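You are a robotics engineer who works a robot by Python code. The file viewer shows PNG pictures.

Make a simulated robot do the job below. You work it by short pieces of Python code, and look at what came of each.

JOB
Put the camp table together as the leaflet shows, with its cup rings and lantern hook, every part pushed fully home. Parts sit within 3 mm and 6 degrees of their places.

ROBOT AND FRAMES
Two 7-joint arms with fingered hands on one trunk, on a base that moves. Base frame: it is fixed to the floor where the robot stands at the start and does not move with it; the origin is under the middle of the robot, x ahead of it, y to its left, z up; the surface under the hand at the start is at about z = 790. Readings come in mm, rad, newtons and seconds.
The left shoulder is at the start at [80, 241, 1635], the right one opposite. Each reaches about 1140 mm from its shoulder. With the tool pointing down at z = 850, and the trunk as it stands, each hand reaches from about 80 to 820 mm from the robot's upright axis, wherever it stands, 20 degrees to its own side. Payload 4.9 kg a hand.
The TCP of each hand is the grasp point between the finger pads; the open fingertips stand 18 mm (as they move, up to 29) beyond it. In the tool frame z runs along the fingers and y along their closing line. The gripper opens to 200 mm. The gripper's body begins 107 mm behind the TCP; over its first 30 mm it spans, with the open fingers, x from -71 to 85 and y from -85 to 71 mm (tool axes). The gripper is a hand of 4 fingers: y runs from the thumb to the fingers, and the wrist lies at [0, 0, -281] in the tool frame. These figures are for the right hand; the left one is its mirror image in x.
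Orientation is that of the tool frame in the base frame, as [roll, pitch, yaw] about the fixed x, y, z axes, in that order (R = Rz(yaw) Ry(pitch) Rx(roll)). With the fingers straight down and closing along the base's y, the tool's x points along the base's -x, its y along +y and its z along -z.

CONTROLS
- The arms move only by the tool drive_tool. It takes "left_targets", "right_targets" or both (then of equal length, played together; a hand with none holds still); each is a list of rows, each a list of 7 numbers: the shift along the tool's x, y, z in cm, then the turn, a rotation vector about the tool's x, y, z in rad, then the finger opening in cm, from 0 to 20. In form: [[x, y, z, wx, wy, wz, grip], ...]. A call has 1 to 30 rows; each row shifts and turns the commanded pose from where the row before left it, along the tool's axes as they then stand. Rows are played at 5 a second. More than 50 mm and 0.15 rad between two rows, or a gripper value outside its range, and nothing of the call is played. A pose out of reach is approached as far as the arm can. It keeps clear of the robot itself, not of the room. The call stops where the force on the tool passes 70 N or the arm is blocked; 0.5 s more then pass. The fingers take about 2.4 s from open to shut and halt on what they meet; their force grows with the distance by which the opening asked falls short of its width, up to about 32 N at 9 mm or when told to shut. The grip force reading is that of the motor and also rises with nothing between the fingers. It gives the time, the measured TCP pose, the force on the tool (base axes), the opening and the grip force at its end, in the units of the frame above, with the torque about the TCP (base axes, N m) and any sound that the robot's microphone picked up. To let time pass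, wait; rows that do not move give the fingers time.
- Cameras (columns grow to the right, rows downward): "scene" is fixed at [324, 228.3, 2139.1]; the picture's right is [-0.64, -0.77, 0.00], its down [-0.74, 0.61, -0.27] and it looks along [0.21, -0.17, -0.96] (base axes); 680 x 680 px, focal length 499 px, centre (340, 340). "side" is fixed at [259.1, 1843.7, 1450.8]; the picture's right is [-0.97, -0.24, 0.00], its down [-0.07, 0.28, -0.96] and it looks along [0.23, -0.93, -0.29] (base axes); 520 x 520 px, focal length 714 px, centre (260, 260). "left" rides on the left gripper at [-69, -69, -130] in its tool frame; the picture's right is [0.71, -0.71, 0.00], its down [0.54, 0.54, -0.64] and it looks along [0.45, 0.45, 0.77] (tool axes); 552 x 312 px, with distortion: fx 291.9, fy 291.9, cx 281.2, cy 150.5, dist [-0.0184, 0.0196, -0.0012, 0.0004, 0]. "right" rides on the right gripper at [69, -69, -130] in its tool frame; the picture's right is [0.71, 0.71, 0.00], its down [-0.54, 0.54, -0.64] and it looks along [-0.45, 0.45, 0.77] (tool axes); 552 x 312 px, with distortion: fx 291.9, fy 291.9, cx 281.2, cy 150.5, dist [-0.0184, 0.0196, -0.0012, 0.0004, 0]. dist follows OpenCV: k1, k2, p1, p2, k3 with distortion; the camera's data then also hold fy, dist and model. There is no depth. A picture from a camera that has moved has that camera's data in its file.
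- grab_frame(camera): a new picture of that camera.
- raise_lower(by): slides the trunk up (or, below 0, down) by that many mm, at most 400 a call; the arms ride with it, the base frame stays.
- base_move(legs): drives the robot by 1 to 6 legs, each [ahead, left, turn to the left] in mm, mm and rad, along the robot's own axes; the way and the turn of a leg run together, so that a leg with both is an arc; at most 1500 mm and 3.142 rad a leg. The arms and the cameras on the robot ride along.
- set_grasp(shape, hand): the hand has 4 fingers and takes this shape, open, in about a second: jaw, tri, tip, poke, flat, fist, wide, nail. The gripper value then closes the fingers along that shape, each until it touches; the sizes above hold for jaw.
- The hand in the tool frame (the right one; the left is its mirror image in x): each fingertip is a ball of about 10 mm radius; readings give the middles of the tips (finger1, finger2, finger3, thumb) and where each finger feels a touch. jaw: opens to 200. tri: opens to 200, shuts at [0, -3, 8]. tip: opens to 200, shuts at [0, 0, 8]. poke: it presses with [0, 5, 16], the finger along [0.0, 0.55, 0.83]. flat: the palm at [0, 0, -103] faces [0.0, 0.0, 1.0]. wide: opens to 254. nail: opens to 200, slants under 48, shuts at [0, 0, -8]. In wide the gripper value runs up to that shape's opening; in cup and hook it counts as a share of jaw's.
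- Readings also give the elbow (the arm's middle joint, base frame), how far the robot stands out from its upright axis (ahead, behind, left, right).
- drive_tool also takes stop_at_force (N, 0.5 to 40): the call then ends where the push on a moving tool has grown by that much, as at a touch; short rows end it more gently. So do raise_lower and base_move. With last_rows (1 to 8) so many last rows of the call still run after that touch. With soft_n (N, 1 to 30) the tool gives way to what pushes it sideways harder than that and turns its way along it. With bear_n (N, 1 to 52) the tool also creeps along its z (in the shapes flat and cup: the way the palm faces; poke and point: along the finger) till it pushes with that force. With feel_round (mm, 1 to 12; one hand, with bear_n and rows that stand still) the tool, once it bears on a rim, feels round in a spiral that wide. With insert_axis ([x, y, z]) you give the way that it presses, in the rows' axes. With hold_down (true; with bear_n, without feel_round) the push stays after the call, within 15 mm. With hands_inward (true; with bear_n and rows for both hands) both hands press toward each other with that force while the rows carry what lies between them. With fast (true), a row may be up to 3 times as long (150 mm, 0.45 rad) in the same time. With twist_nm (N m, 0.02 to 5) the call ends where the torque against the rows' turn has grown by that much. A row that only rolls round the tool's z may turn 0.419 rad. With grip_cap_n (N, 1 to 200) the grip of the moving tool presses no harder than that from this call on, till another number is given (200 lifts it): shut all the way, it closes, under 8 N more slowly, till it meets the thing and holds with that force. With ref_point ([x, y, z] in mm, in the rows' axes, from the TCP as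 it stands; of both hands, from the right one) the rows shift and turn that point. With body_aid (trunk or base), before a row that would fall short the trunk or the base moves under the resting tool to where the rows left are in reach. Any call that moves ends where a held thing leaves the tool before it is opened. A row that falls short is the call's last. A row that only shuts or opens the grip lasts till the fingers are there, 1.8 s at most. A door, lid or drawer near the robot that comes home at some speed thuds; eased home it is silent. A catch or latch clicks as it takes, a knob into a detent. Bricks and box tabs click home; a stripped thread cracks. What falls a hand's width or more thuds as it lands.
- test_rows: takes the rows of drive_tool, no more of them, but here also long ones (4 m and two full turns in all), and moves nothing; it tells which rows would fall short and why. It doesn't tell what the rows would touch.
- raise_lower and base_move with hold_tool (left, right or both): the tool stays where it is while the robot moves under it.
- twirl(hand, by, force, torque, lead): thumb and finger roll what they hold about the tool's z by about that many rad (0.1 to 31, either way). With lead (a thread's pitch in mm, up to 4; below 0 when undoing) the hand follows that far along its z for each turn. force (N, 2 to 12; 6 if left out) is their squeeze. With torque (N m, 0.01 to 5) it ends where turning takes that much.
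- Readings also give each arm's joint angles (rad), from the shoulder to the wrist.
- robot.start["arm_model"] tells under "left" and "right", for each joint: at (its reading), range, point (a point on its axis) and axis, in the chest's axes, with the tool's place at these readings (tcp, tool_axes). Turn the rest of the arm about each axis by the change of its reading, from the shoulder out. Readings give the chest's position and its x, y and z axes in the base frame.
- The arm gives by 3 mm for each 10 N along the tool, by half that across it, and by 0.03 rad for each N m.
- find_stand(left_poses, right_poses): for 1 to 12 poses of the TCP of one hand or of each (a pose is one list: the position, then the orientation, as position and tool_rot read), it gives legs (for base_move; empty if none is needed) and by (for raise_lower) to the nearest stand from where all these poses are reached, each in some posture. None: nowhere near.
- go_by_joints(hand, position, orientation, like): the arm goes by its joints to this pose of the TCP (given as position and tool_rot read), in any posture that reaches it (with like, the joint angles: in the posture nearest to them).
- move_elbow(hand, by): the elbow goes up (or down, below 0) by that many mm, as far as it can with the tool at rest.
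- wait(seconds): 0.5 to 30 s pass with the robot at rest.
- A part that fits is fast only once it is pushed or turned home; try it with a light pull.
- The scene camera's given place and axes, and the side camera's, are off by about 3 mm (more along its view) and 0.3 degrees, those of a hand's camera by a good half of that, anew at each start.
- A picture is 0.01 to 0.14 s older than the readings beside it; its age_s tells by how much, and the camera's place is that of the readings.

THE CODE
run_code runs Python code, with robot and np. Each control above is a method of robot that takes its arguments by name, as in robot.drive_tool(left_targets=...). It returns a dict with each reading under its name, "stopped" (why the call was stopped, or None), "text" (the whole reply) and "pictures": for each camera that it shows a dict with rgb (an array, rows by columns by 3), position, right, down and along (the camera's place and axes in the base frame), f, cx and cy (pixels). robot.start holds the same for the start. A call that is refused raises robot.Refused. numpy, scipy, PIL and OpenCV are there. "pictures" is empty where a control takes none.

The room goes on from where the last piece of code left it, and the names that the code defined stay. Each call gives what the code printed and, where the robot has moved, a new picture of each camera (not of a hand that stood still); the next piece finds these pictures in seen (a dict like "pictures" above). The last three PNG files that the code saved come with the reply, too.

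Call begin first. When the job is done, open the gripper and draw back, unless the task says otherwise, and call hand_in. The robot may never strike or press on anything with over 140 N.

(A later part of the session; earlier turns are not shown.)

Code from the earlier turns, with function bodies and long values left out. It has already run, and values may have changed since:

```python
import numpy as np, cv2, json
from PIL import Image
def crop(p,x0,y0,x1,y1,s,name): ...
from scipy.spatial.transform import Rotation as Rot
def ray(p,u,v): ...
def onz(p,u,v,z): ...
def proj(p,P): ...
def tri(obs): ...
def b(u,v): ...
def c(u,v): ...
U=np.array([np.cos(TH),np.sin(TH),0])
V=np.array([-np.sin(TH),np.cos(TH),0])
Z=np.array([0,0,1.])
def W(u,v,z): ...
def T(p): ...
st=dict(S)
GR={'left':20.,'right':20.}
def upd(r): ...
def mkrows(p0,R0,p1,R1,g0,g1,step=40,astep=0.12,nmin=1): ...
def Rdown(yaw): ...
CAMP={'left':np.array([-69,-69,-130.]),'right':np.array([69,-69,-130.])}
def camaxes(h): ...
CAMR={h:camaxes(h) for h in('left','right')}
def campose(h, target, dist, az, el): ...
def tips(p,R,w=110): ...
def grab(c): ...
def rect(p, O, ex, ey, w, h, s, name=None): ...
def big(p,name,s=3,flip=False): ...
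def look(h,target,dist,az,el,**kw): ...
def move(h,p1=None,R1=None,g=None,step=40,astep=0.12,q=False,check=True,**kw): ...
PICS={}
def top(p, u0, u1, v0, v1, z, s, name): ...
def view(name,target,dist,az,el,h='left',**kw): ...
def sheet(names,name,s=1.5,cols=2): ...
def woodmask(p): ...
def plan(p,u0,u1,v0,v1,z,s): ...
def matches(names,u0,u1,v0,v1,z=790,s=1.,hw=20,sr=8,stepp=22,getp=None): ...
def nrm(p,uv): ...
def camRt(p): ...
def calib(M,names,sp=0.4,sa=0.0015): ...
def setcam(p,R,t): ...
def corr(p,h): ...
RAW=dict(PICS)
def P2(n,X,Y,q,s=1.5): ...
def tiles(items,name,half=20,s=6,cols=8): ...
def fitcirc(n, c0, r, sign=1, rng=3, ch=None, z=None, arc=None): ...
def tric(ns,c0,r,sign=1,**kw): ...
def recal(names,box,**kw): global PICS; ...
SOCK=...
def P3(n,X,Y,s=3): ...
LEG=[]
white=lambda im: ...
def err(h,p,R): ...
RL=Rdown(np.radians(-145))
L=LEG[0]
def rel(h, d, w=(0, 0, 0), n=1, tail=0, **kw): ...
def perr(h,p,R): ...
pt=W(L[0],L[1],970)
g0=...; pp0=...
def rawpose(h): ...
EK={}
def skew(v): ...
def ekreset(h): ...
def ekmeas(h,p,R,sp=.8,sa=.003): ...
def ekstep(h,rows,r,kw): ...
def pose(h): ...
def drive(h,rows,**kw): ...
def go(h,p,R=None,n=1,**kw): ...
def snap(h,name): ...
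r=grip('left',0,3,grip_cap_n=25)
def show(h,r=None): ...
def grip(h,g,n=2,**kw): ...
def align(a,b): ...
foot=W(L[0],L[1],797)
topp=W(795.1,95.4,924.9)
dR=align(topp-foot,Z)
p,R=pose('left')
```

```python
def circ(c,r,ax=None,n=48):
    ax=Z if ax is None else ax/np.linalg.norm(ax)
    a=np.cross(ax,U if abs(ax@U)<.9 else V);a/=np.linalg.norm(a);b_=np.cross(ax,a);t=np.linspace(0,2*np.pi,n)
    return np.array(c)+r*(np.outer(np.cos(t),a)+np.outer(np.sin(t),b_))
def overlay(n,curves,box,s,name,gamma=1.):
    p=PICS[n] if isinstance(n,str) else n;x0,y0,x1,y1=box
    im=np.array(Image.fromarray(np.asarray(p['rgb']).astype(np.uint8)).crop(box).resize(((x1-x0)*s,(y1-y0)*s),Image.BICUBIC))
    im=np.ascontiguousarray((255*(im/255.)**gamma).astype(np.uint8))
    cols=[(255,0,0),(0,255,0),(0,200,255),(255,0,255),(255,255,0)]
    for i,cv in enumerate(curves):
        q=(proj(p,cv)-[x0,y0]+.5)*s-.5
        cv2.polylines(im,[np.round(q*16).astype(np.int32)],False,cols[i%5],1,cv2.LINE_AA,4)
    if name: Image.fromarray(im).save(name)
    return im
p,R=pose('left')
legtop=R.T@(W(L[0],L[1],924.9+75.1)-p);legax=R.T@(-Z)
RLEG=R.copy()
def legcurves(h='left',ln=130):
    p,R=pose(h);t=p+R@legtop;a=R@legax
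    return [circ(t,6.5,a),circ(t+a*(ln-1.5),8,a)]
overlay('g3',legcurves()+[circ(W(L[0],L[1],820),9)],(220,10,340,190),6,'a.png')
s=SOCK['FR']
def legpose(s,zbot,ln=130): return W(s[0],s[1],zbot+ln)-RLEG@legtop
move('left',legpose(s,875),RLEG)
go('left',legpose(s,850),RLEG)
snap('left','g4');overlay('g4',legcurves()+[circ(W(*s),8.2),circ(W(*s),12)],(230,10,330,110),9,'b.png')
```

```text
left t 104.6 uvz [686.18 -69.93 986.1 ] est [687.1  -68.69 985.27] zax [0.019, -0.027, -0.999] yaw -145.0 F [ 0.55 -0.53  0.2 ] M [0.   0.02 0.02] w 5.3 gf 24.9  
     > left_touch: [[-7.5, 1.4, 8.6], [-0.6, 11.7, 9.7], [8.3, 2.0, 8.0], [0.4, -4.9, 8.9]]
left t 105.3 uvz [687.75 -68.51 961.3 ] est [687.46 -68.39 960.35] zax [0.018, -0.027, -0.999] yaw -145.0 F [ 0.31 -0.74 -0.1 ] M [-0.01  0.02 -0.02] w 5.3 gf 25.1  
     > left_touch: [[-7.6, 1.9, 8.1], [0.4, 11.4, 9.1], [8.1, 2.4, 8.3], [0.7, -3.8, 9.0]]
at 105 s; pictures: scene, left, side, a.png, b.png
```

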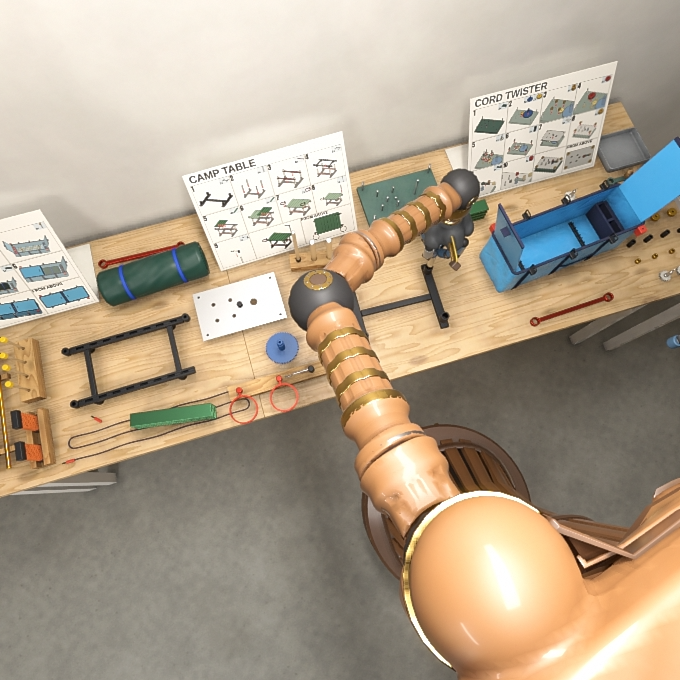

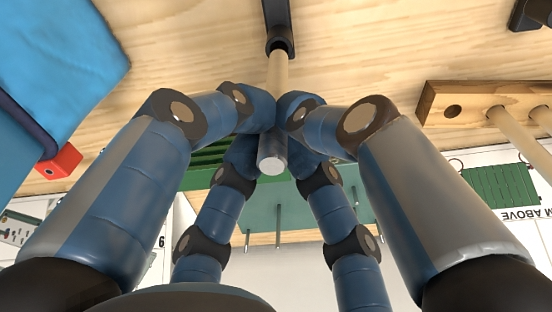

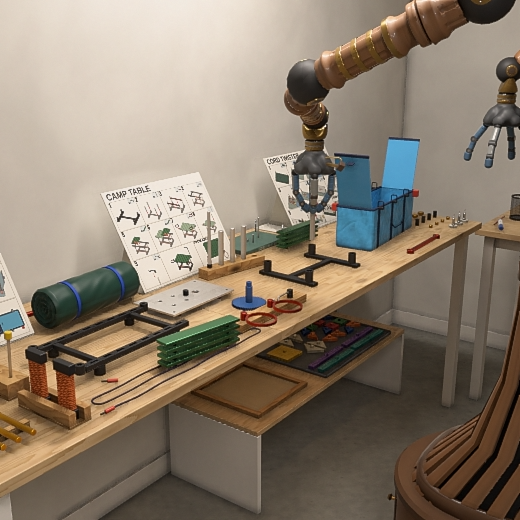

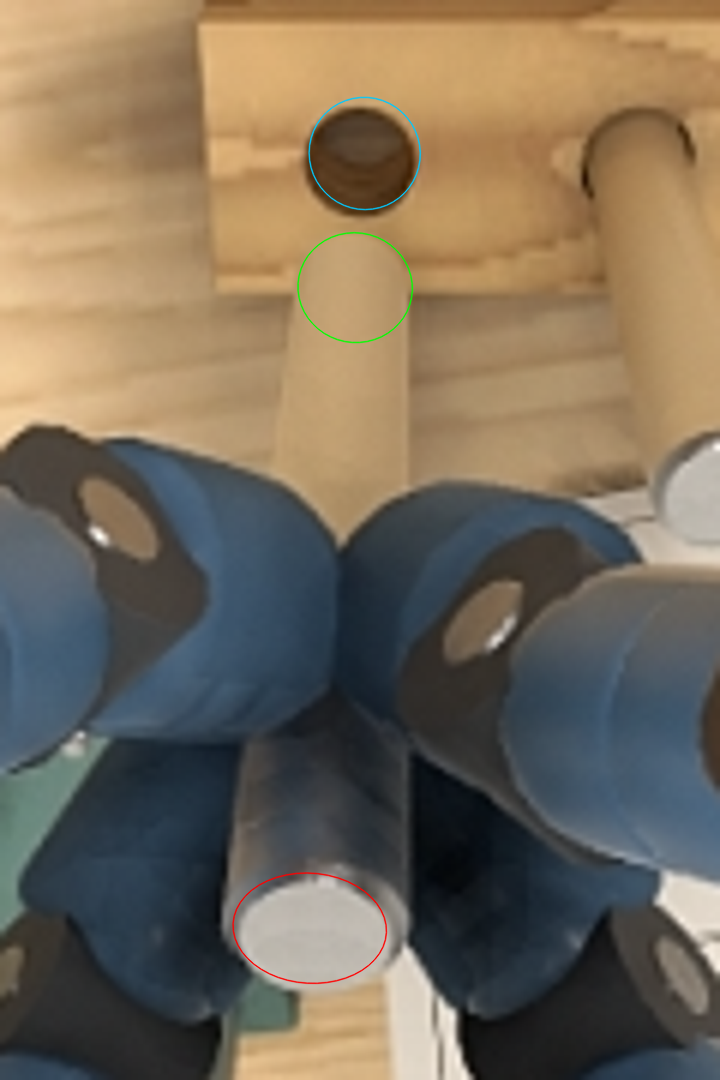

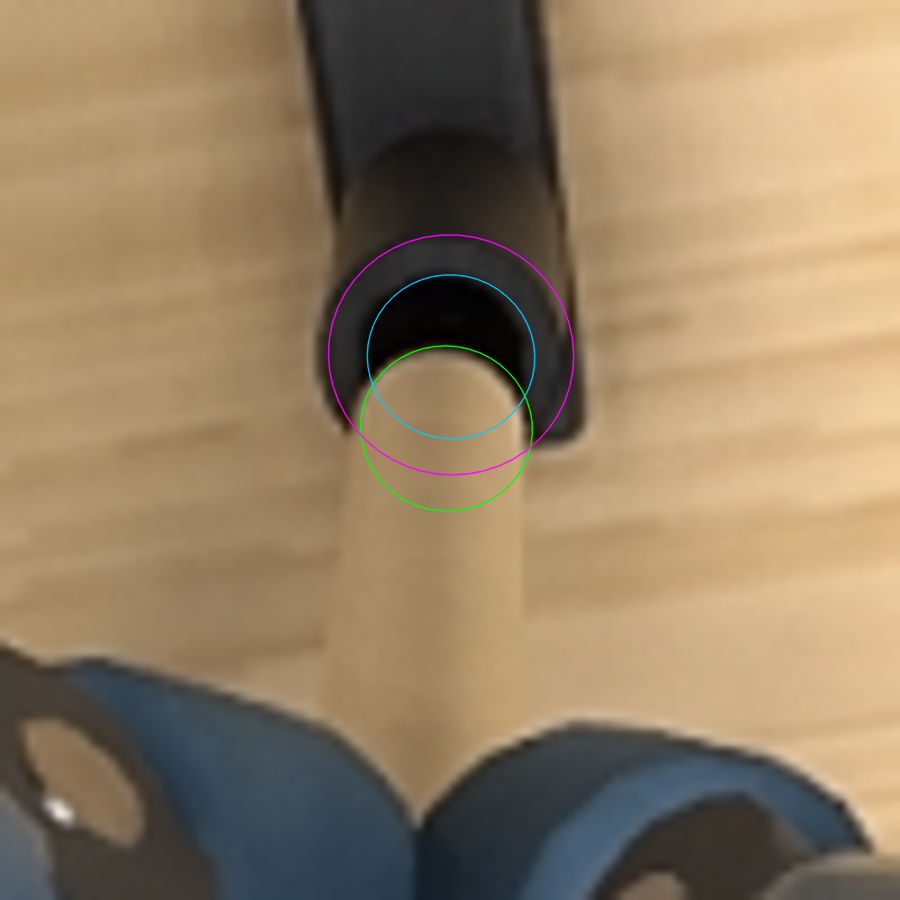

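```python
def zb(h='left',ln=130):
    p,R=rawpose(h);return T(p+R@(legtop+legax*ln))
r=move('left',legpose(s,828),RLEG,step=4,stop_at_force=6);print(zb())
if not r['stopped']:
    r=move('left',legpose(s,798),RLEG,step=4,stop_at_force=8);print(zb())
```

```text
left t 106.9 uvz [687.95 -66.91 938.9 ] est [687.57 -68.16 938.25] zax [0.019, -0.027, -0.999] yaw -145.0 F [-0.05 -0.13  0.7 ] M [-0.01  0.04  0.01] w 5.3 gf 25.0  
     > left_touch: [[-8.1, 1.8, 7.7], [0.7, 10.9, 9.5], [8.3, 2.5, 8.9], [0.6, -4.0, 8.3]]
[690.14 -69.69 828.76]
left t 109.2 uvz [687.88 -68.57 915.  ] est [687.88 -68.57 915.  ] zax [0.022, -0.025, -0.999] yaw -144.8 F [-0.67  0.05  1.3 ] M [-0.    0.01 -0.01] w 5.3 gf 24.9 STOP: stopped in row 8 (left hand): the force on the tool changed by as much as was asked; the commanded pose now lies on the row's line, as far along as the tool got
     > left_touch: [[-8.0, 2.4, 8.4], [-0.6, 12.2, 8.0], [7.9, 2.5, 7.6], [0.1, -4.4, 8.6]]
     > heard: snap
[690.25 -71.22 804.86]
at 109 s; pictures: scene, left, side
```

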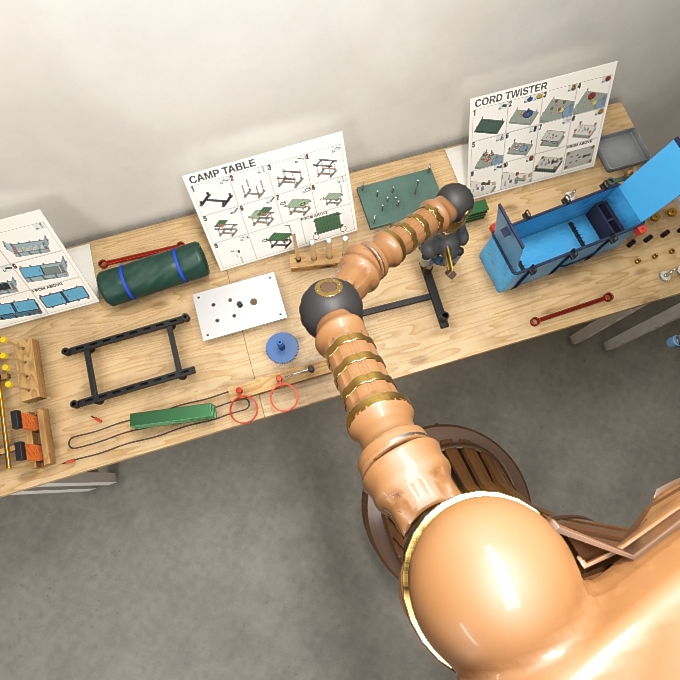

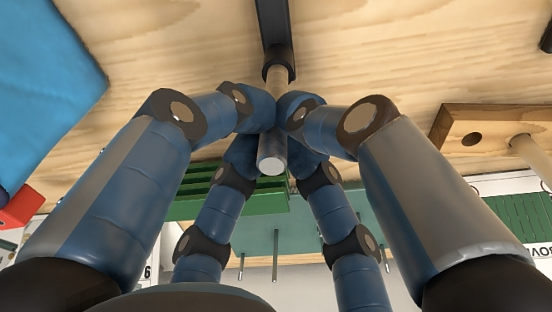

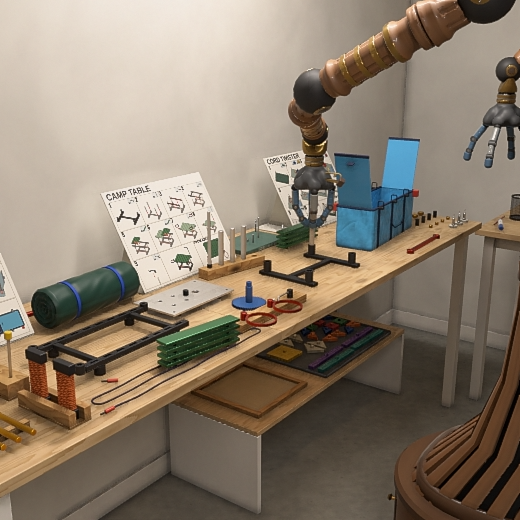

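```python
def still(h,n): return [[0,0,0,0,0,0,GR[h]]]*n
def axis_t(h,d=None): return [float(x) for x in pose(h)[1].T@(-Z if d is None else d)]
r=rel('left',(0,0,-10),n=5,stop_at_force=20);show('left');print(zb())
r=rel('left',(0,0,0),n=2);show('left')
```

```text
left t 111.1 uvz [688.17 -68.99 914.8 ] est [688.17 -68.99 914.8 ] zax [0.023, -0.024, -0.999] yaw -144.7 F [-1.89  1.16  2.3 ] M [0.06 0.02 0.03] w 6.0 gf 25.2 STOP: stopped in row 5 (left hand): the force on the tool changed by as much as was asked; the commanded pose now lies on the row's line, as far along as the tool got
     > left_touch: [[-8.3, 0.3, 7.3], [0.0, 10.5, 9.1], [8.1, 1.1, 7.7], [-0.1, -4.8, 8.7]]
[690.54 -71.64 804.66]
left t 111.5 uvz [688.17 -68.99 914.8 ] est [688.17 -68.99 914.8 ] zax [0.023, -0.024, -0.999] yaw -144.7 F [-1.33  1.61  2.6 ] M [ 0.03 -0.02  0.05] w 6.0 gf 24.3  
     > left_mean force: [-0.71, 1.63, 2.8]
     > left_touch: [[-7.5, 1.6, 6.9], [0.4, 10.3, 8.6], [8.3, 1.1, 8.5], [-0.6, -4.6, 9.2]]
at 112 s; pictures: scene, side
```

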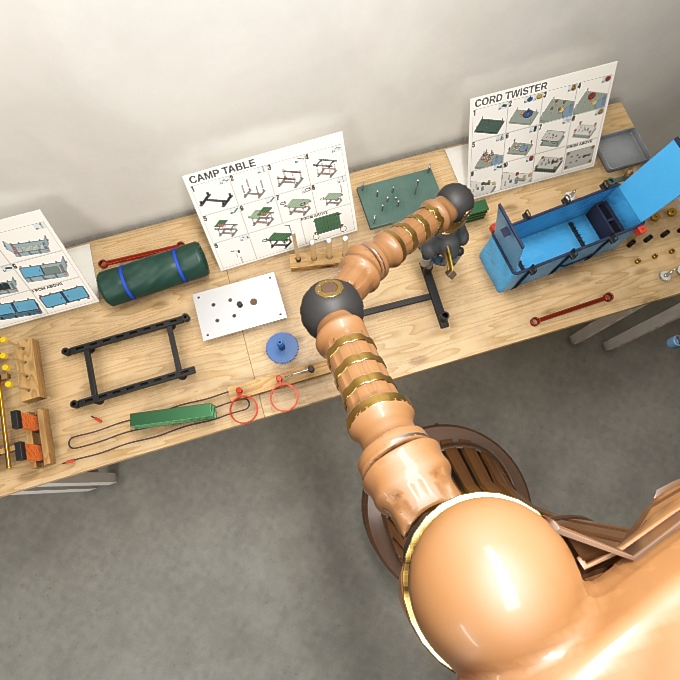

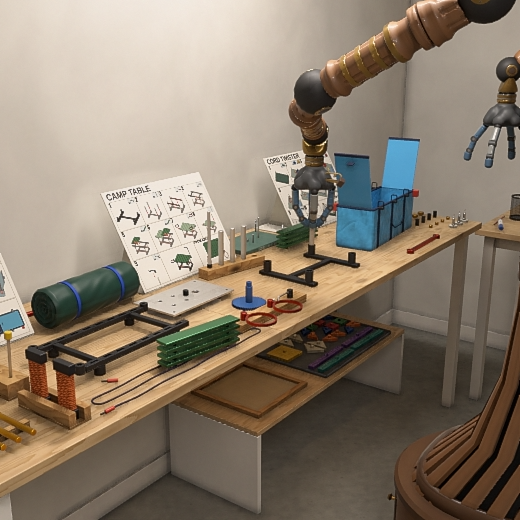

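```python
grip('left',4.2,2)
p,R=pose('left');move('left',p+Z*70,RL,step=25)
def pickleg(i,nm):
    global legtop,legax,RLEG
    L=LEG[i];off=RL@np.array([0,-3.0,0])
    move('left',W(L[0],L[1],1020 if i==3 else 985)+off,RL,q=True)
    go('left',W(L[0],L[1],950)+off,RL,step=25)
    go('left',W(L[0],L[1],905)+off,RL,step=15)
    snap('left',nm+'a');c0=fitcirc(nm+'a',[L[0],L[1],924.7],6.5,-1,ch=white,rng=3)
    grip('left',0,3,grip_cap_n=25)
    snap('left',nm+'b');c1=fitcirc(nm+'b',[L[0],L[1],924.7],6.5,-1,ch=white,rng=4)
    print(L,c0,c1)
    tiles([(nm+'a',c0[0]),(nm+'b',c1[0])],'a.png',s=10,cols=2)
    return c0[0],c1[0]
c0,c1=pickleg(1,'g5')
```

```text
left t 113.1 uvz [687.51 -68.18 913.7 ] est [687.69 -68.4  914.  ] zax [0.024, -0.025, -0.999] yaw -144.7 F [-0.29 -0.34 -0.4 ] M [-0.01  0.01  0.01] w 42.5 gf 0.0  
     > left_mean force: [-0.37, 0.47, 1.55]
     tips [[-31.1, 0.3, 7.7], [0.3, 31.6, 8.5], [30.7, 0.4, 8.3], [0.1, -30.4, 8.1]]
left t 114.1 uvz [686.76 -67.95 984.2 ] est [687.25 -68.17 984.08] zax [0.001, -0.001, -1.0] yaw -145.0 F [0.21 0.52 1.  ] M [-0.01 -0.01  0.  ] w 42.5 gf 0.0  
left t 118.1 uvz [798.36 145.51 947.9 ] est [798.66 145.49 949.43] zax [-0.001, -0.001, -1.0] yaw -145.0 F [-0.29  0.42 -0.1 ] M [-0.03  0.01  0.01] w 42.5 gf 0.0  
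left t 119.2 uvz [797.9  146.08 904.1 ] est [798.55 145.59 904.78] zax [-0.001, -0.0, -1.0] yaw -145.0 F [-0.02 -0.98  0.  ] M [ 0.    0.   -0.03] w 42.5 gf 0.0  
left t 121.1 uvz [797.83 145.73 904.  ] est [798.43 145.59 904.61] zax [-0.001, -0.001, -1.0] yaw -145.0 F [ 0.17 -0.15  0.7 ] M [-0.01 -0.02  0.  ] w 13.1 gf 25.0  
     > left_mean force: [-0.13, -0.04, 0.07]
     > left_touch: [[-8.3, -0.3, 7.8], [-0.1, 7.9, 7.0], [8.4, -0.7, 8.4], [-1.1, -8.0, 6.7]]
     tips [[-15.2, -0.1, 8.0], [0.5, 13.9, 7.3], [13.1, 0.4, 7.8], [-0.2, -15.8, 6.9]]
[800.43 143.06 924.88] (array([802.82, 142.32, 924.7 ]), np.float64(6.858273811902354), np.float64(1.4660440683364868)) (array([799.43, 147.2 , 924.7 ]), np.float64(7.314000266820017), np.float64(1.567658543586731))
at 121 s; pictures: scene, left, side, a.png
```

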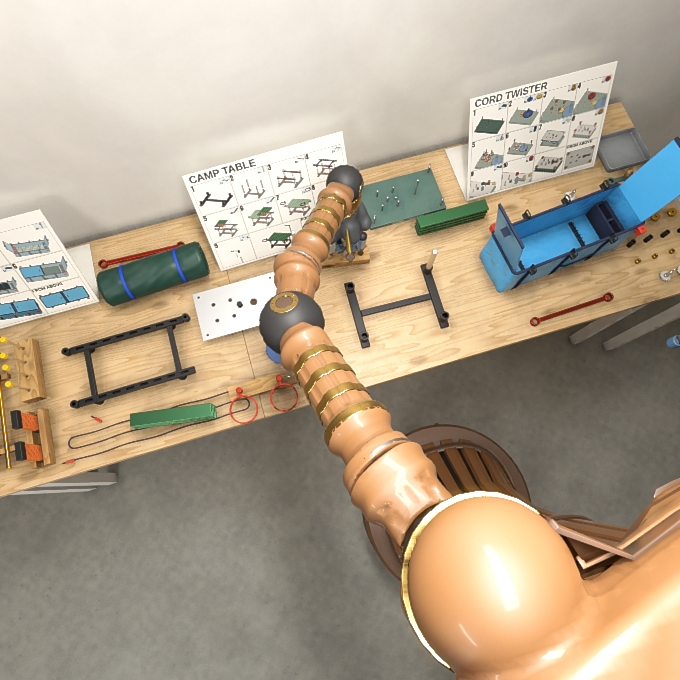

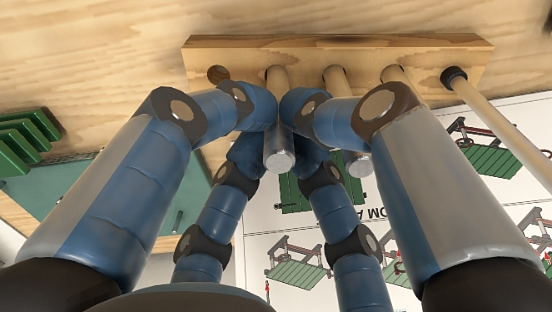

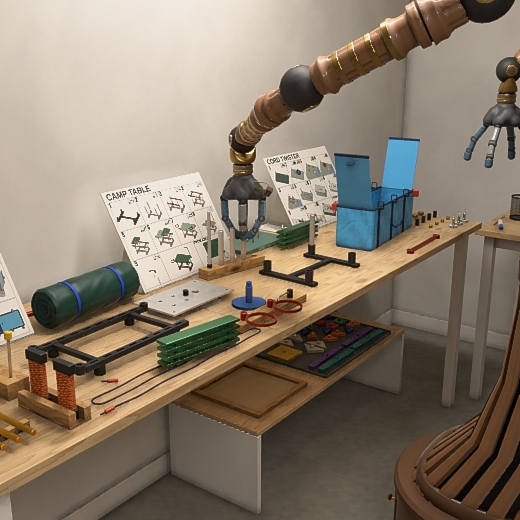

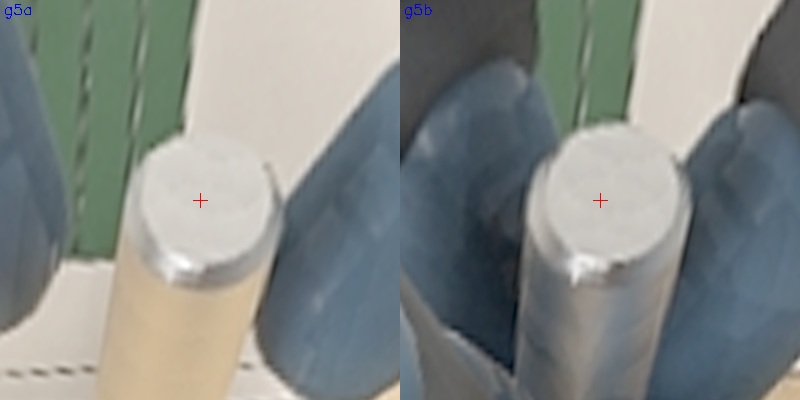

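```python
def face(n,c0,p=None,tol=14):
    s=10;h=14
    im=cv2.GaussianBlur(top(p or PICS[n],c0[0]-h,c0[0]+h,c0[1]-h,c0[1]+h,c0[2],s,None),(0,0),3)
    m=im.shape[0]//2;ref=im[m-15:m+15,m-15:m+15].reshape(-1,3).mean(0)
    k=(np.abs(im-ref).max(2)<tol).astype(np.uint8)
    k=cv2.morphologyEx(k,cv2.MORPH_OPEN,cv2.getStructuringElement(cv2.MORPH_ELLIPSE,(91,91)))
    _,lab=cv2.connectedComponents(k);ys,xs=np.nonzero(lab==lab[m,m])
    return np.array([c0[0]-(ys.mean()-m+.5)/s,c0[1]-(xs.mean()-m+.5)/s,c0[2]]),np.sqrt(len(ys)/np.pi)/s
def liftleg(i,nm,c0,c1):
    global legtop,legax,RLEG
    L=LEG[i];pb=dict(PICS[nm+'a']);pb['rgb']=PICS[nm+'b']['rgb']
    f0=face(nm+'a',c0);f1=face(nm+'b',c1,p=pb);print(f0,f1)
    d=f1[0]-f0[0];assert 5<f0[1]<7.5 and 5<f1[1]<7.5
    p,R=pose('left');foot=W(L[0],L[1],797);topp=W(L[0]+d[0],L[1]+d[1],924.7)
    legtop=R.T@(topp-p);legax=R.T@(foot-topp);legax/=np.linalg.norm(legax)
    dR=align(topp-foot,Z);RLEG=dR@R
    move('left',foot+dR@(p-foot),RLEG,q=True)
    p,R=pose('left')
    r=move('left',p+Z*35,RLEG,step=8,stop_at_force=8);assert not r['stopped']
    move('left',W(*T(p)[:2],1065),RLEG,step=30,q=True)
def hover(k,nm):
    s=SOCK[k]
    move('left',legpose(s,955),RLEG,q=True);move('left',legpose(s,875),RLEG,q=True)
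    go('left',legpose(s,848),RLEG)
    snap('left',nm);overlay(nm,legcurves()+[circ(W(*s),8.2),circ(W(*s),12)],(230,10,330,110),7,'b.png')
liftleg(1,'g5',c0,c1);hover('FL','g6')
```

```text
(array([807.82, 138.52, 924.7 ]), np.float64(8.992410326832855)) (array([800.39, 146.1 , 924.7 ]), np.float64(6.531941299803245))
Traceback (most recent call last):
  File "code24", line 27, in <module>
    liftleg(1,'g5',c0,c1);hover('FL','g6')
    ~~~~~~~^^^^^^^^^^^^^^
  File "code24", line 14, in liftleg
    d=f1[0]-f0[0];assert 5<f0[1]<7.5 and 5<f1[1]<7.5
                         ^^^^^^^^^^^^^^^^^^^^^^^^^^^
AssertionError
at 121 s; pictures: none, as the robot has not moved
```

```python
_face=face
def face(n,c0,p=None):
    for tol in (14,10,7,5,4):
        f=_face(n,c0,p,tol)
        if f[1]<6.9: return f
    return f
liftleg(1,'g5',c0,c1);hover('FL','g6')
```

```text
(array([803.07, 141.58, 924.7 ]), np.float64(6.187850693823194)) (array([800.39, 146.1 , 924.7 ]), np.float64(6.531941299803245))
left t 123.6 uvz [801.16 141.91 938.7 ] est [800.89 141.87 939.34] zax [-0.022, 0.035, -0.999] yaw -145.1 F [-0.98  0.02 -0.4 ] M [-0.    0.01  0.  ] w 13.2 gf 25.1  
     > left_touch: [[-7.5, -0.3, 7.7], [0.0, 7.8, 7.0], [7.1, -1.9, 6.4], [-1.0, -8.3, 7.2]]
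left t 128.2 uvz [699.96 157.92 956.3 ] est [699.84 157.   957.62] zax [-0.022, 0.034, -0.999] yaw -145.1 F [-0.42 -0.29  0.4 ] M [ 0.    0.   -0.02] w 13.4 gf 25.1  
     > left_touch: [[-8.3, -0.3, 7.1], [-0.5, 8.2, 6.7], [8.0, -1.2, 6.8], [0.2, -7.9, 7.4]]
at 128 s; pictures: scene, left, side, b.png
```

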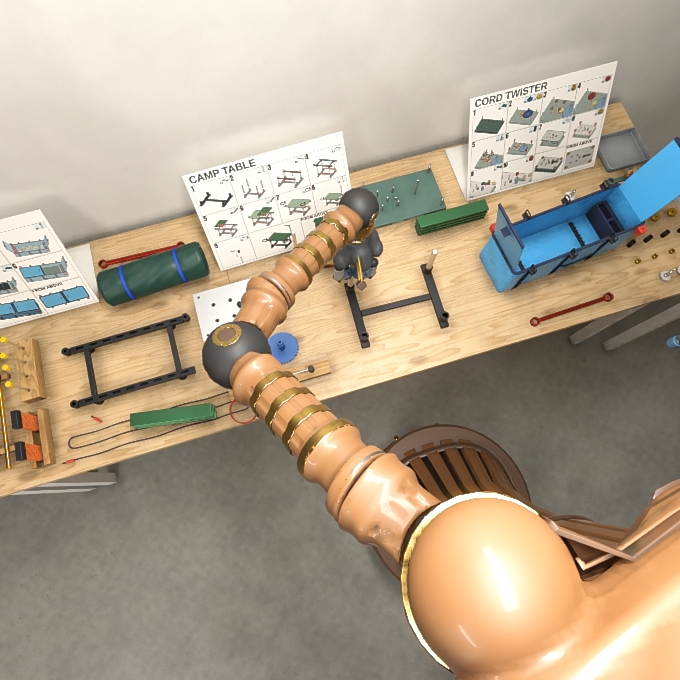

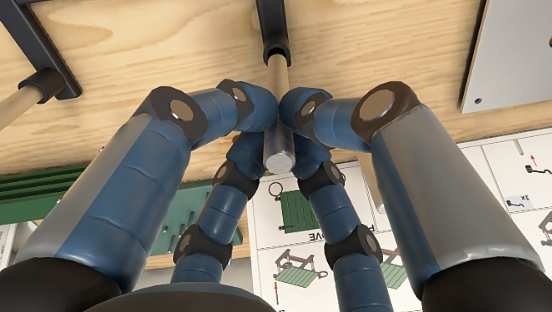

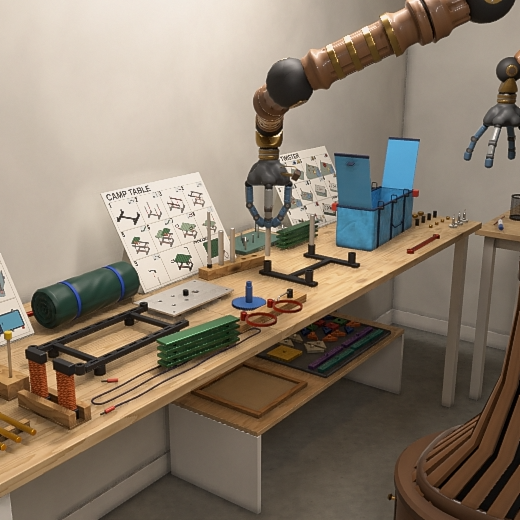

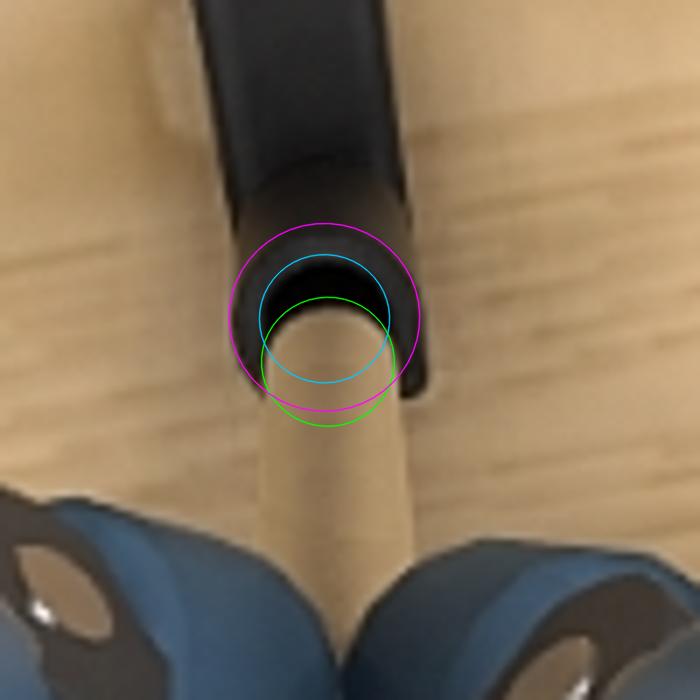

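```python
def seatleg(k):
    s=SOCK[k]
    r=move('left',legpose(s,828),RLEG,step=4,stop_at_force=6);print(zb())
    if r['stopped']: return False
    r=move('left',legpose(s,798),RLEG,step=4,stop_at_force=10);print(zb())
    if zb()[2]>809: return False
    r=rel('left',(0,0,-10),n=5,stop_at_force=20);show('left');print(zb())
    return True
def letgo(up=70):
    grip('left',4.2,2)
    p,R=pose('left');move('left',p+Z*up,RL,step=25,q=True)
ok=seatleg('FL');print(ok)
```

```text
left t 129.7 uvz [699.7  157.48 937.6 ] est [699.79 156.92 937.82] zax [-0.022, 0.034, -0.999] yaw -145.1 F [ 0.34 -0.29 -0.2 ] M [-0.01  0.04 -0.01] w 13.4 gf 25.3  
     > left_touch: [[-8.0, 0.4, 7.0], [0.4, 8.3, 6.7], [8.2, -0.5, 7.1], [-0.5, -8.0, 6.9]]
[699.02 158.86 827.76]
left t 131.8 uvz [699.33 157.87 910.9 ] est [699.8  156.85 907.91] zax [-0.022, 0.034, -0.999] yaw -145.0 F [-2.2  1.9  5.1] M [0.01 0.06 0.01] w 13.0 gf 25.2  
     > left_touch: [[-8.1, -0.1, 6.9], [-0.1, 8.2, 7.0], [7.6, 0.1, 7.2], [0.1, -8.3, 7.2]]
     > heard: snap
[698.84 159.52 801.06]
left t 133.4 uvz [702.28 156.5  910.4 ] est [702.28 156.5  910.4 ] zax [-0.022, 0.035, -0.999] yaw -145.1 F [-0.38  0.38  4.2 ] M [ 0.02  0.07 -0.06] w 13.0 gf 24.0 STOP: stopped in row 5 (left hand): the force on the tool changed by as much as was asked; the commanded pose now lies on the row's line, as far along as the tool got
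     > left_touch: [[-7.5, -0.4, 7.6], [-0.4, 7.9, 6.8], [8.3, -0.9, 7.0], [0.5, -8.4, 7.1]]
[702.02 158.04 800.56]
True
at 133 s; pictures: scene, left, side
```

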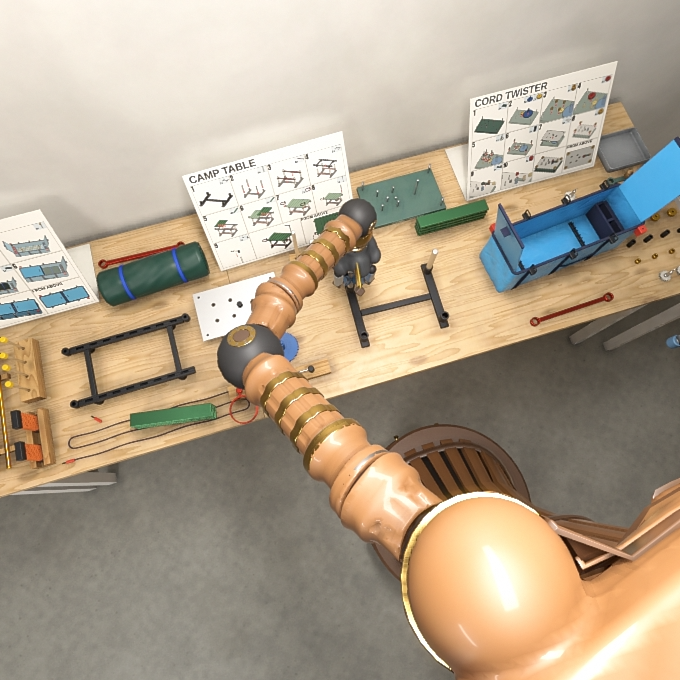

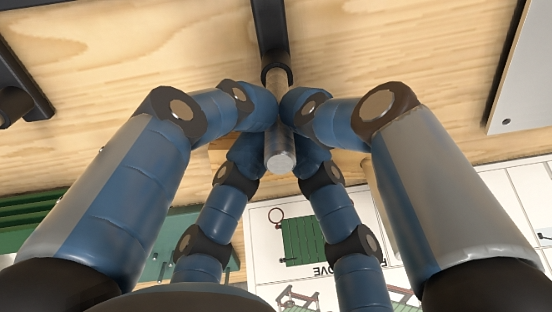

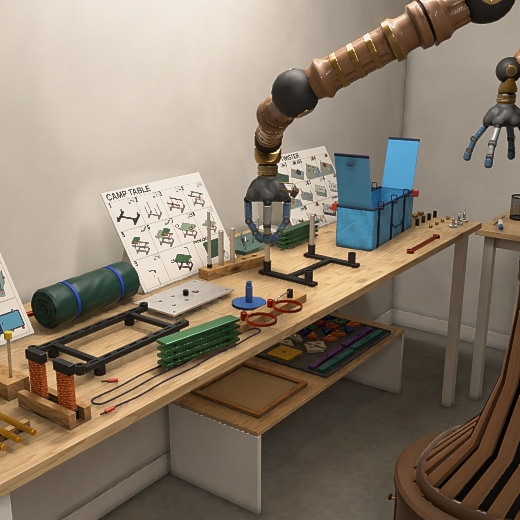

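```python
letgo(120)
move('left',g=16,q=True)
view('m1',(690,45,900),330,-10,48)
view('m2',(690,45,900),330,-10,75)
view('m3',(690,45,900),380,-70,50)
for k in('FL','FR'):
    c_=[SOCK[k][0],SOCK[k][1],933]
    obs=[]
    for n in('m1','m2','m3'):
        f=face(n,c_);print(k,n,f);obs.append((PICS[n],*proj(PICS[n],W(*f[0]))[0]))
    X,e=tri(obs);print(k,T(X),e)
tiles([(n,[SOCK[k][0],SOCK[k][1],933]) for k in('FL','FR') for n in('m1','m2','m3')],'a.png',cols=3)
```

```text
left t 134.9 uvz [701.58 157.4  908.2 ] est [701.72 157.23 908.63] zax [-0.022, 0.036, -0.999] yaw -145.1 F [ 0.44  0.51 -0.5 ] M [-0.02  0.04  0.  ] w 42.8 gf 0.1  
     > left_mean force: [0.39, 0.15, 2.3]
     tips [[-31.4, -0.4, 8.0], [0.4, 30.3, 7.9], [31.0, 0.0, 7.8], [-0.3, -31.3, 7.8]]
FL m1 (array([702.3 , 158.38, 933.  ]), np.float64(5.413280717095667))
FL m2 (array([701.67, 157.5 , 933.  ]), np.float64(5.8550811046469935))
FL m3 (array([699.55, 158.1 , 933.  ]), np.float64(15.797308339337178))
FL [700.67 157.79 933.65] [0.6577352288846693, 0.9272512560258742, 1.323801287430561]
FR m1 (array([689.15, -71.4 , 933.  ]), np.float64(15.797308339337178))
FR m2 (array([691.37, -72.87, 933.  ]), np.float64(5.240589373337455))
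FR m3 (array([689.15, -71.4 , 933.  ]), np.float64(15.797308339337178))
FR [690.54 -72.85 931.96] [0.5457828623739513, 1.145244951401711, 1.0332424447397353]
at 144 s; pictures: scene, left, side, a.png
```

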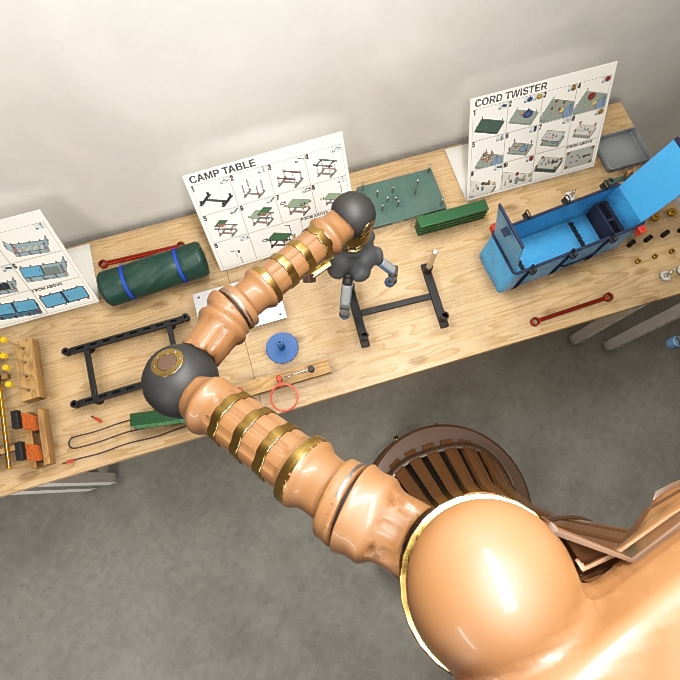

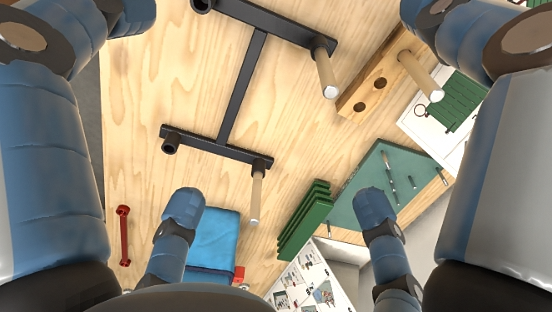

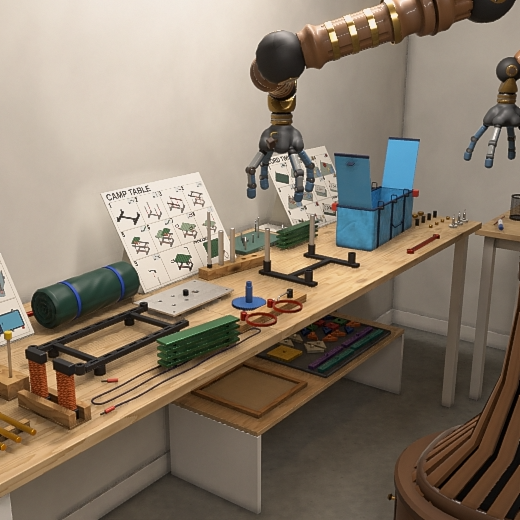

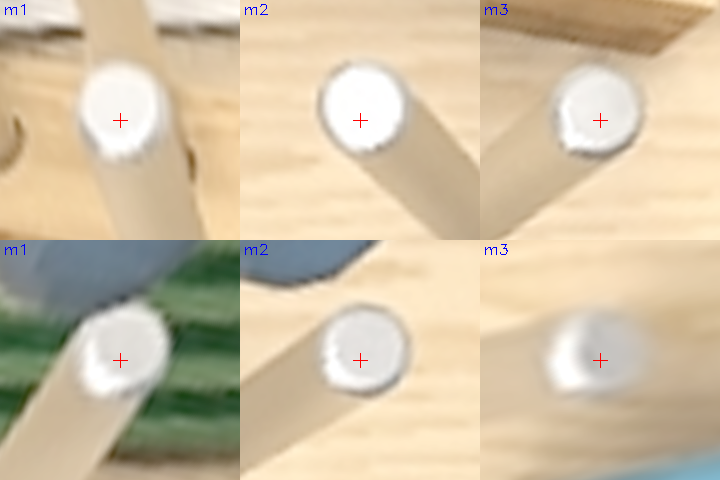

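```python
def pickleg(i,nm):
    L=LEG[i]
    move('left',W(L[0]-10,L[1],1060),RL,g=4.2,q=True)
    drive('left',still('left',1))
    go('left',W(L[0],L[1],1010 if i==3 else 950),RL,step=25)
    r=go('left',W(L[0],L[1],905),RL,step=15,**(dict(stop_at_force=5) if i==3 else {}));assert not r['stopped']
    snap('left',nm+'a');c0=fitcirc(nm+'a',[L[0],L[1],924.7],6.5,-1,ch=white,rng=3)
    grip('left',0,3,grip_cap_n=25)
    snap('left',nm+'b');c1=fitcirc(nm+'b',[L[0],L[1],924.7],6.5,-1,ch=white,rng=4)
    tiles([(nm+'a',c0[0]),(nm+'b',c1[0])],'a.png',s=8,cols=2)
    return c0[0],c1[0]
def hover(k,nm):
    s=SOCK[k]
    move('left',legpose(s,955),RLEG,q=True);go('left',legpose(s,885),RLEG)
    snap('left',nm+'h');f=fitcirc(nm+'h',s,8.2,1,rng=4);print('socket',s,f)
    SOCK[k]=s=s*.3+.7*f[0]
    go('left',legpose(s,848),RLEG)
    snap('left',nm);overlay(nm,legcurves()+[circ(W(*s),8.2),circ(W(*s),12)],(230,10,330,110),7,'b.png')
c0,c1=pickleg(2,'g7');liftleg(2,'g7',c0,c1);hover('NR','g8')
```

```text
left t 148.3 uvz [809.32 188.25 950.  ] est [808.5  187.46 950.01] zax [0.0, 0.0, -1.0] yaw -145.0 F [ 0.45  0.73 -0.4 ] M [ 0.03 -0.01  0.  ] w 41.8 gf 0.0  
left t 149.5 uvz [807.57 187.51 904.3 ] est [808.05 187.3  904.85] zax [-0.001, -0.0, -1.0] yaw -145.0 F [ 0.1 -0.5  0.7] M [-0.05 -0.01  0.01] w 41.8 gf 0.0  
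left t 151.6 uvz [807.55 187.29 904.4 ] est [808.05 187.3  904.85] zax [-0.001, -0.0, -1.0] yaw -145.0 F [ 0.58 -0.08 -0.1 ] M [-0.01 -0.07  0.02] w 9.6 gf 18.0  
     > left_mean force: [0.18, 0.02, 0.21]
     > left_touch: [[-7.4, 0.7, 7.2], [1.2, 9.3, 8.5], [9.9, 1.2, 8.6], [1.3, -6.6, 8.6]]
     tips [[-13.7, -0.6, 6.5], [-0.4, 16.3, 9.6], [15.7, -0.1, 7.1], [0.6, -11.9, 8.7]]
(array([809.71, 185.95, 924.7 ]), np.float64(6.109159856727393)) (array([810.13, 187.39, 924.7 ]), np.float64(6.151995242785279))
left t 153.9 uvz [808.01 186.72 938.6 ] est [807.65 186.39 939.53] zax [0.003, 0.011, -1.0] yaw -144.9 F [0.33 0.25 0.  ] M [ 0.03 -0.03 -0.01] w 9.6 gf 17.9  
     > left_touch: [[-6.8, 1.0, 7.3], [0.7, 9.5, 9.7], [8.5, 0.9, 8.0], [0.9, -7.4, 7.5]]
left t 160.3 uvz [538.41 -65.7  995.8 ] est [538.85 -65.83 995.29] zax [0.002, 0.011, -1.0] yaw -145.0 F [0.54 0.01 0.1 ] M [ 0.02  0.02 -0.01] w 9.4 gf 17.0  
     > left_touch: [[-7.0, 1.2, 7.3], [0.8, 9.5, 8.5], [8.0, 0.9, 8.0], [1.8, -7.1, 8.3]]
socket [539.5 -64.7 835. ] (array([541.35, -65.25, 835.  ]), np.float64(8.202356442633315), np.float64(2.4069950580596924))
left t 161.7 uvz [539.61 -65.2  959.  ] est [540.14 -66.08 958.3 ] zax [0.002, 0.011, -1.0] yaw -145.0 F [-0.72  0.68 -0.4 ] M [ 0.01 -0.01 -0.01] w 9.4 gf 17.6  
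     > left_touch: [[-6.4, 1.8, 7.3], [1.1, 9.4, 8.8], [8.6, 1.2, 8.4], [0.9, -7.6, 7.9]]
at 162 s; pictures: scene, left, side, a.png, b.png
```

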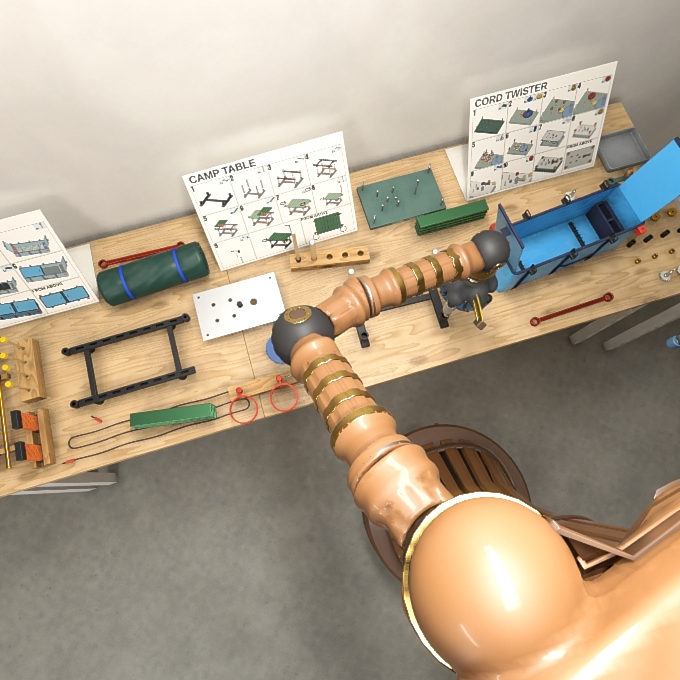

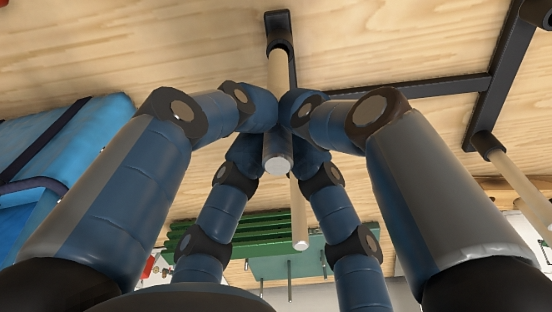

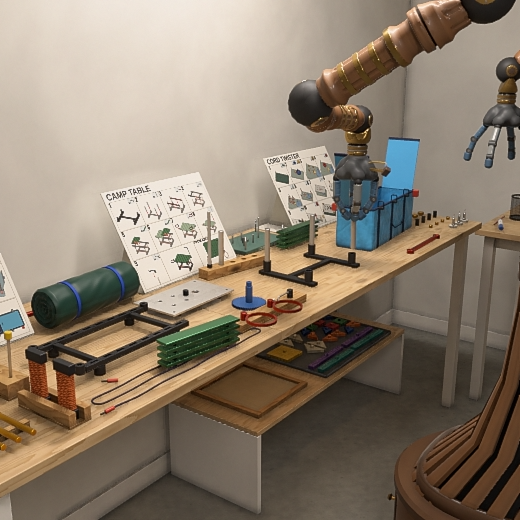

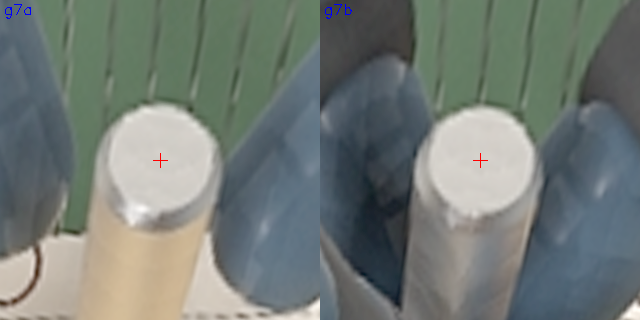

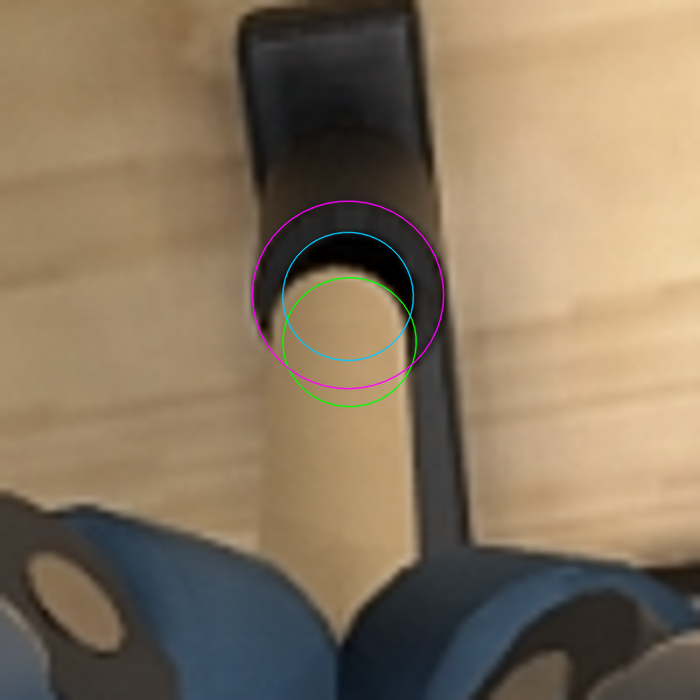

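```python
def fixfoot(du,dv):
    global legax,RLEG
    p,R=pose('left');a=legax*130+R.T@W(du,dv,0);legax=a/np.linalg.norm(a)
    RLEG=align(RLEG@legax,-Z)@RLEG
fixfoot(-1.5,-1.0)
go('left',legpose(SOCK['NR'],843),RLEG)
ok=seatleg('NR');print(ok)
```

```text
left t 162.5 uvz [541.   -67.22 952.8 ] est [540.58 -66.26 953.04] zax [0.014, 0.019, -1.0] yaw -144.9 F [-0.43  0.25  0.3 ] M [-0.01 -0.02  0.  ] w 8.8 gf 17.3  
     > left_touch: [[-6.8, 1.4, 7.8], [1.2, 8.6, 9.2], [8.2, 0.9, 7.9], [1.3, -7.2, 7.2]]
left t 163.9 uvz [541.33 -66.21 944.2 ] est [541.33 -66.21 944.2 ] zax [0.017, 0.021, -1.0] yaw -144.9 F [-0.02  0.32 -0.5 ] M [0.02 0.05 0.  ] w 9.2 gf 21.4 STOP: stopped in row 4 (left hand): the force on the tool changed by as much as was asked; the commanded pose now lies on the row's line, as far along as the tool got
     > left_touch: [[-6.9, 1.3, 7.0], [2.0, 8.7, 9.0], [8.4, 1.5, 8.2], [0.6, -7.3, 7.3]]
[542.14 -64.83 834.09]
False
at 164 s; pictures: scene, left, side
```

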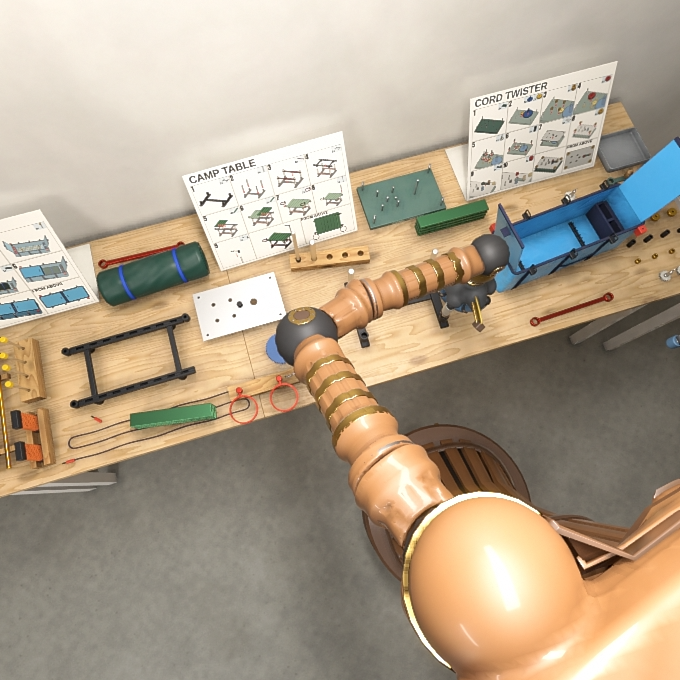

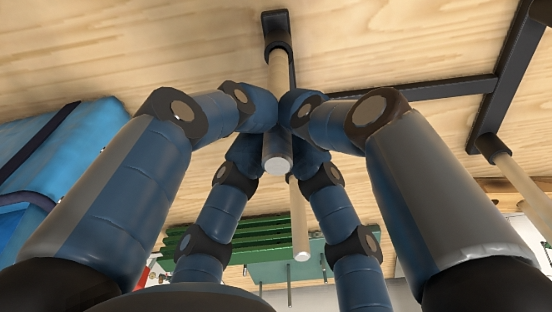

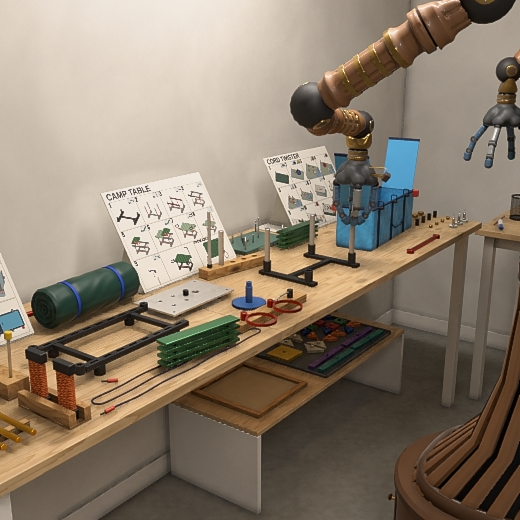

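```python
s=SOCK['NR']
snap('left','g9');a=overlay('g9',[],(250,20,310,80),10,None,.7);b_=overlay('g9',legcurves()+[circ(W(*s),8.2),circ(W(*s),12)],(250,20,310,80),10,None,.7)
Image.fromarray(np.hstack([a,b_])).save('a.png')
```

```text
at 164 s; pictures: a.png
```

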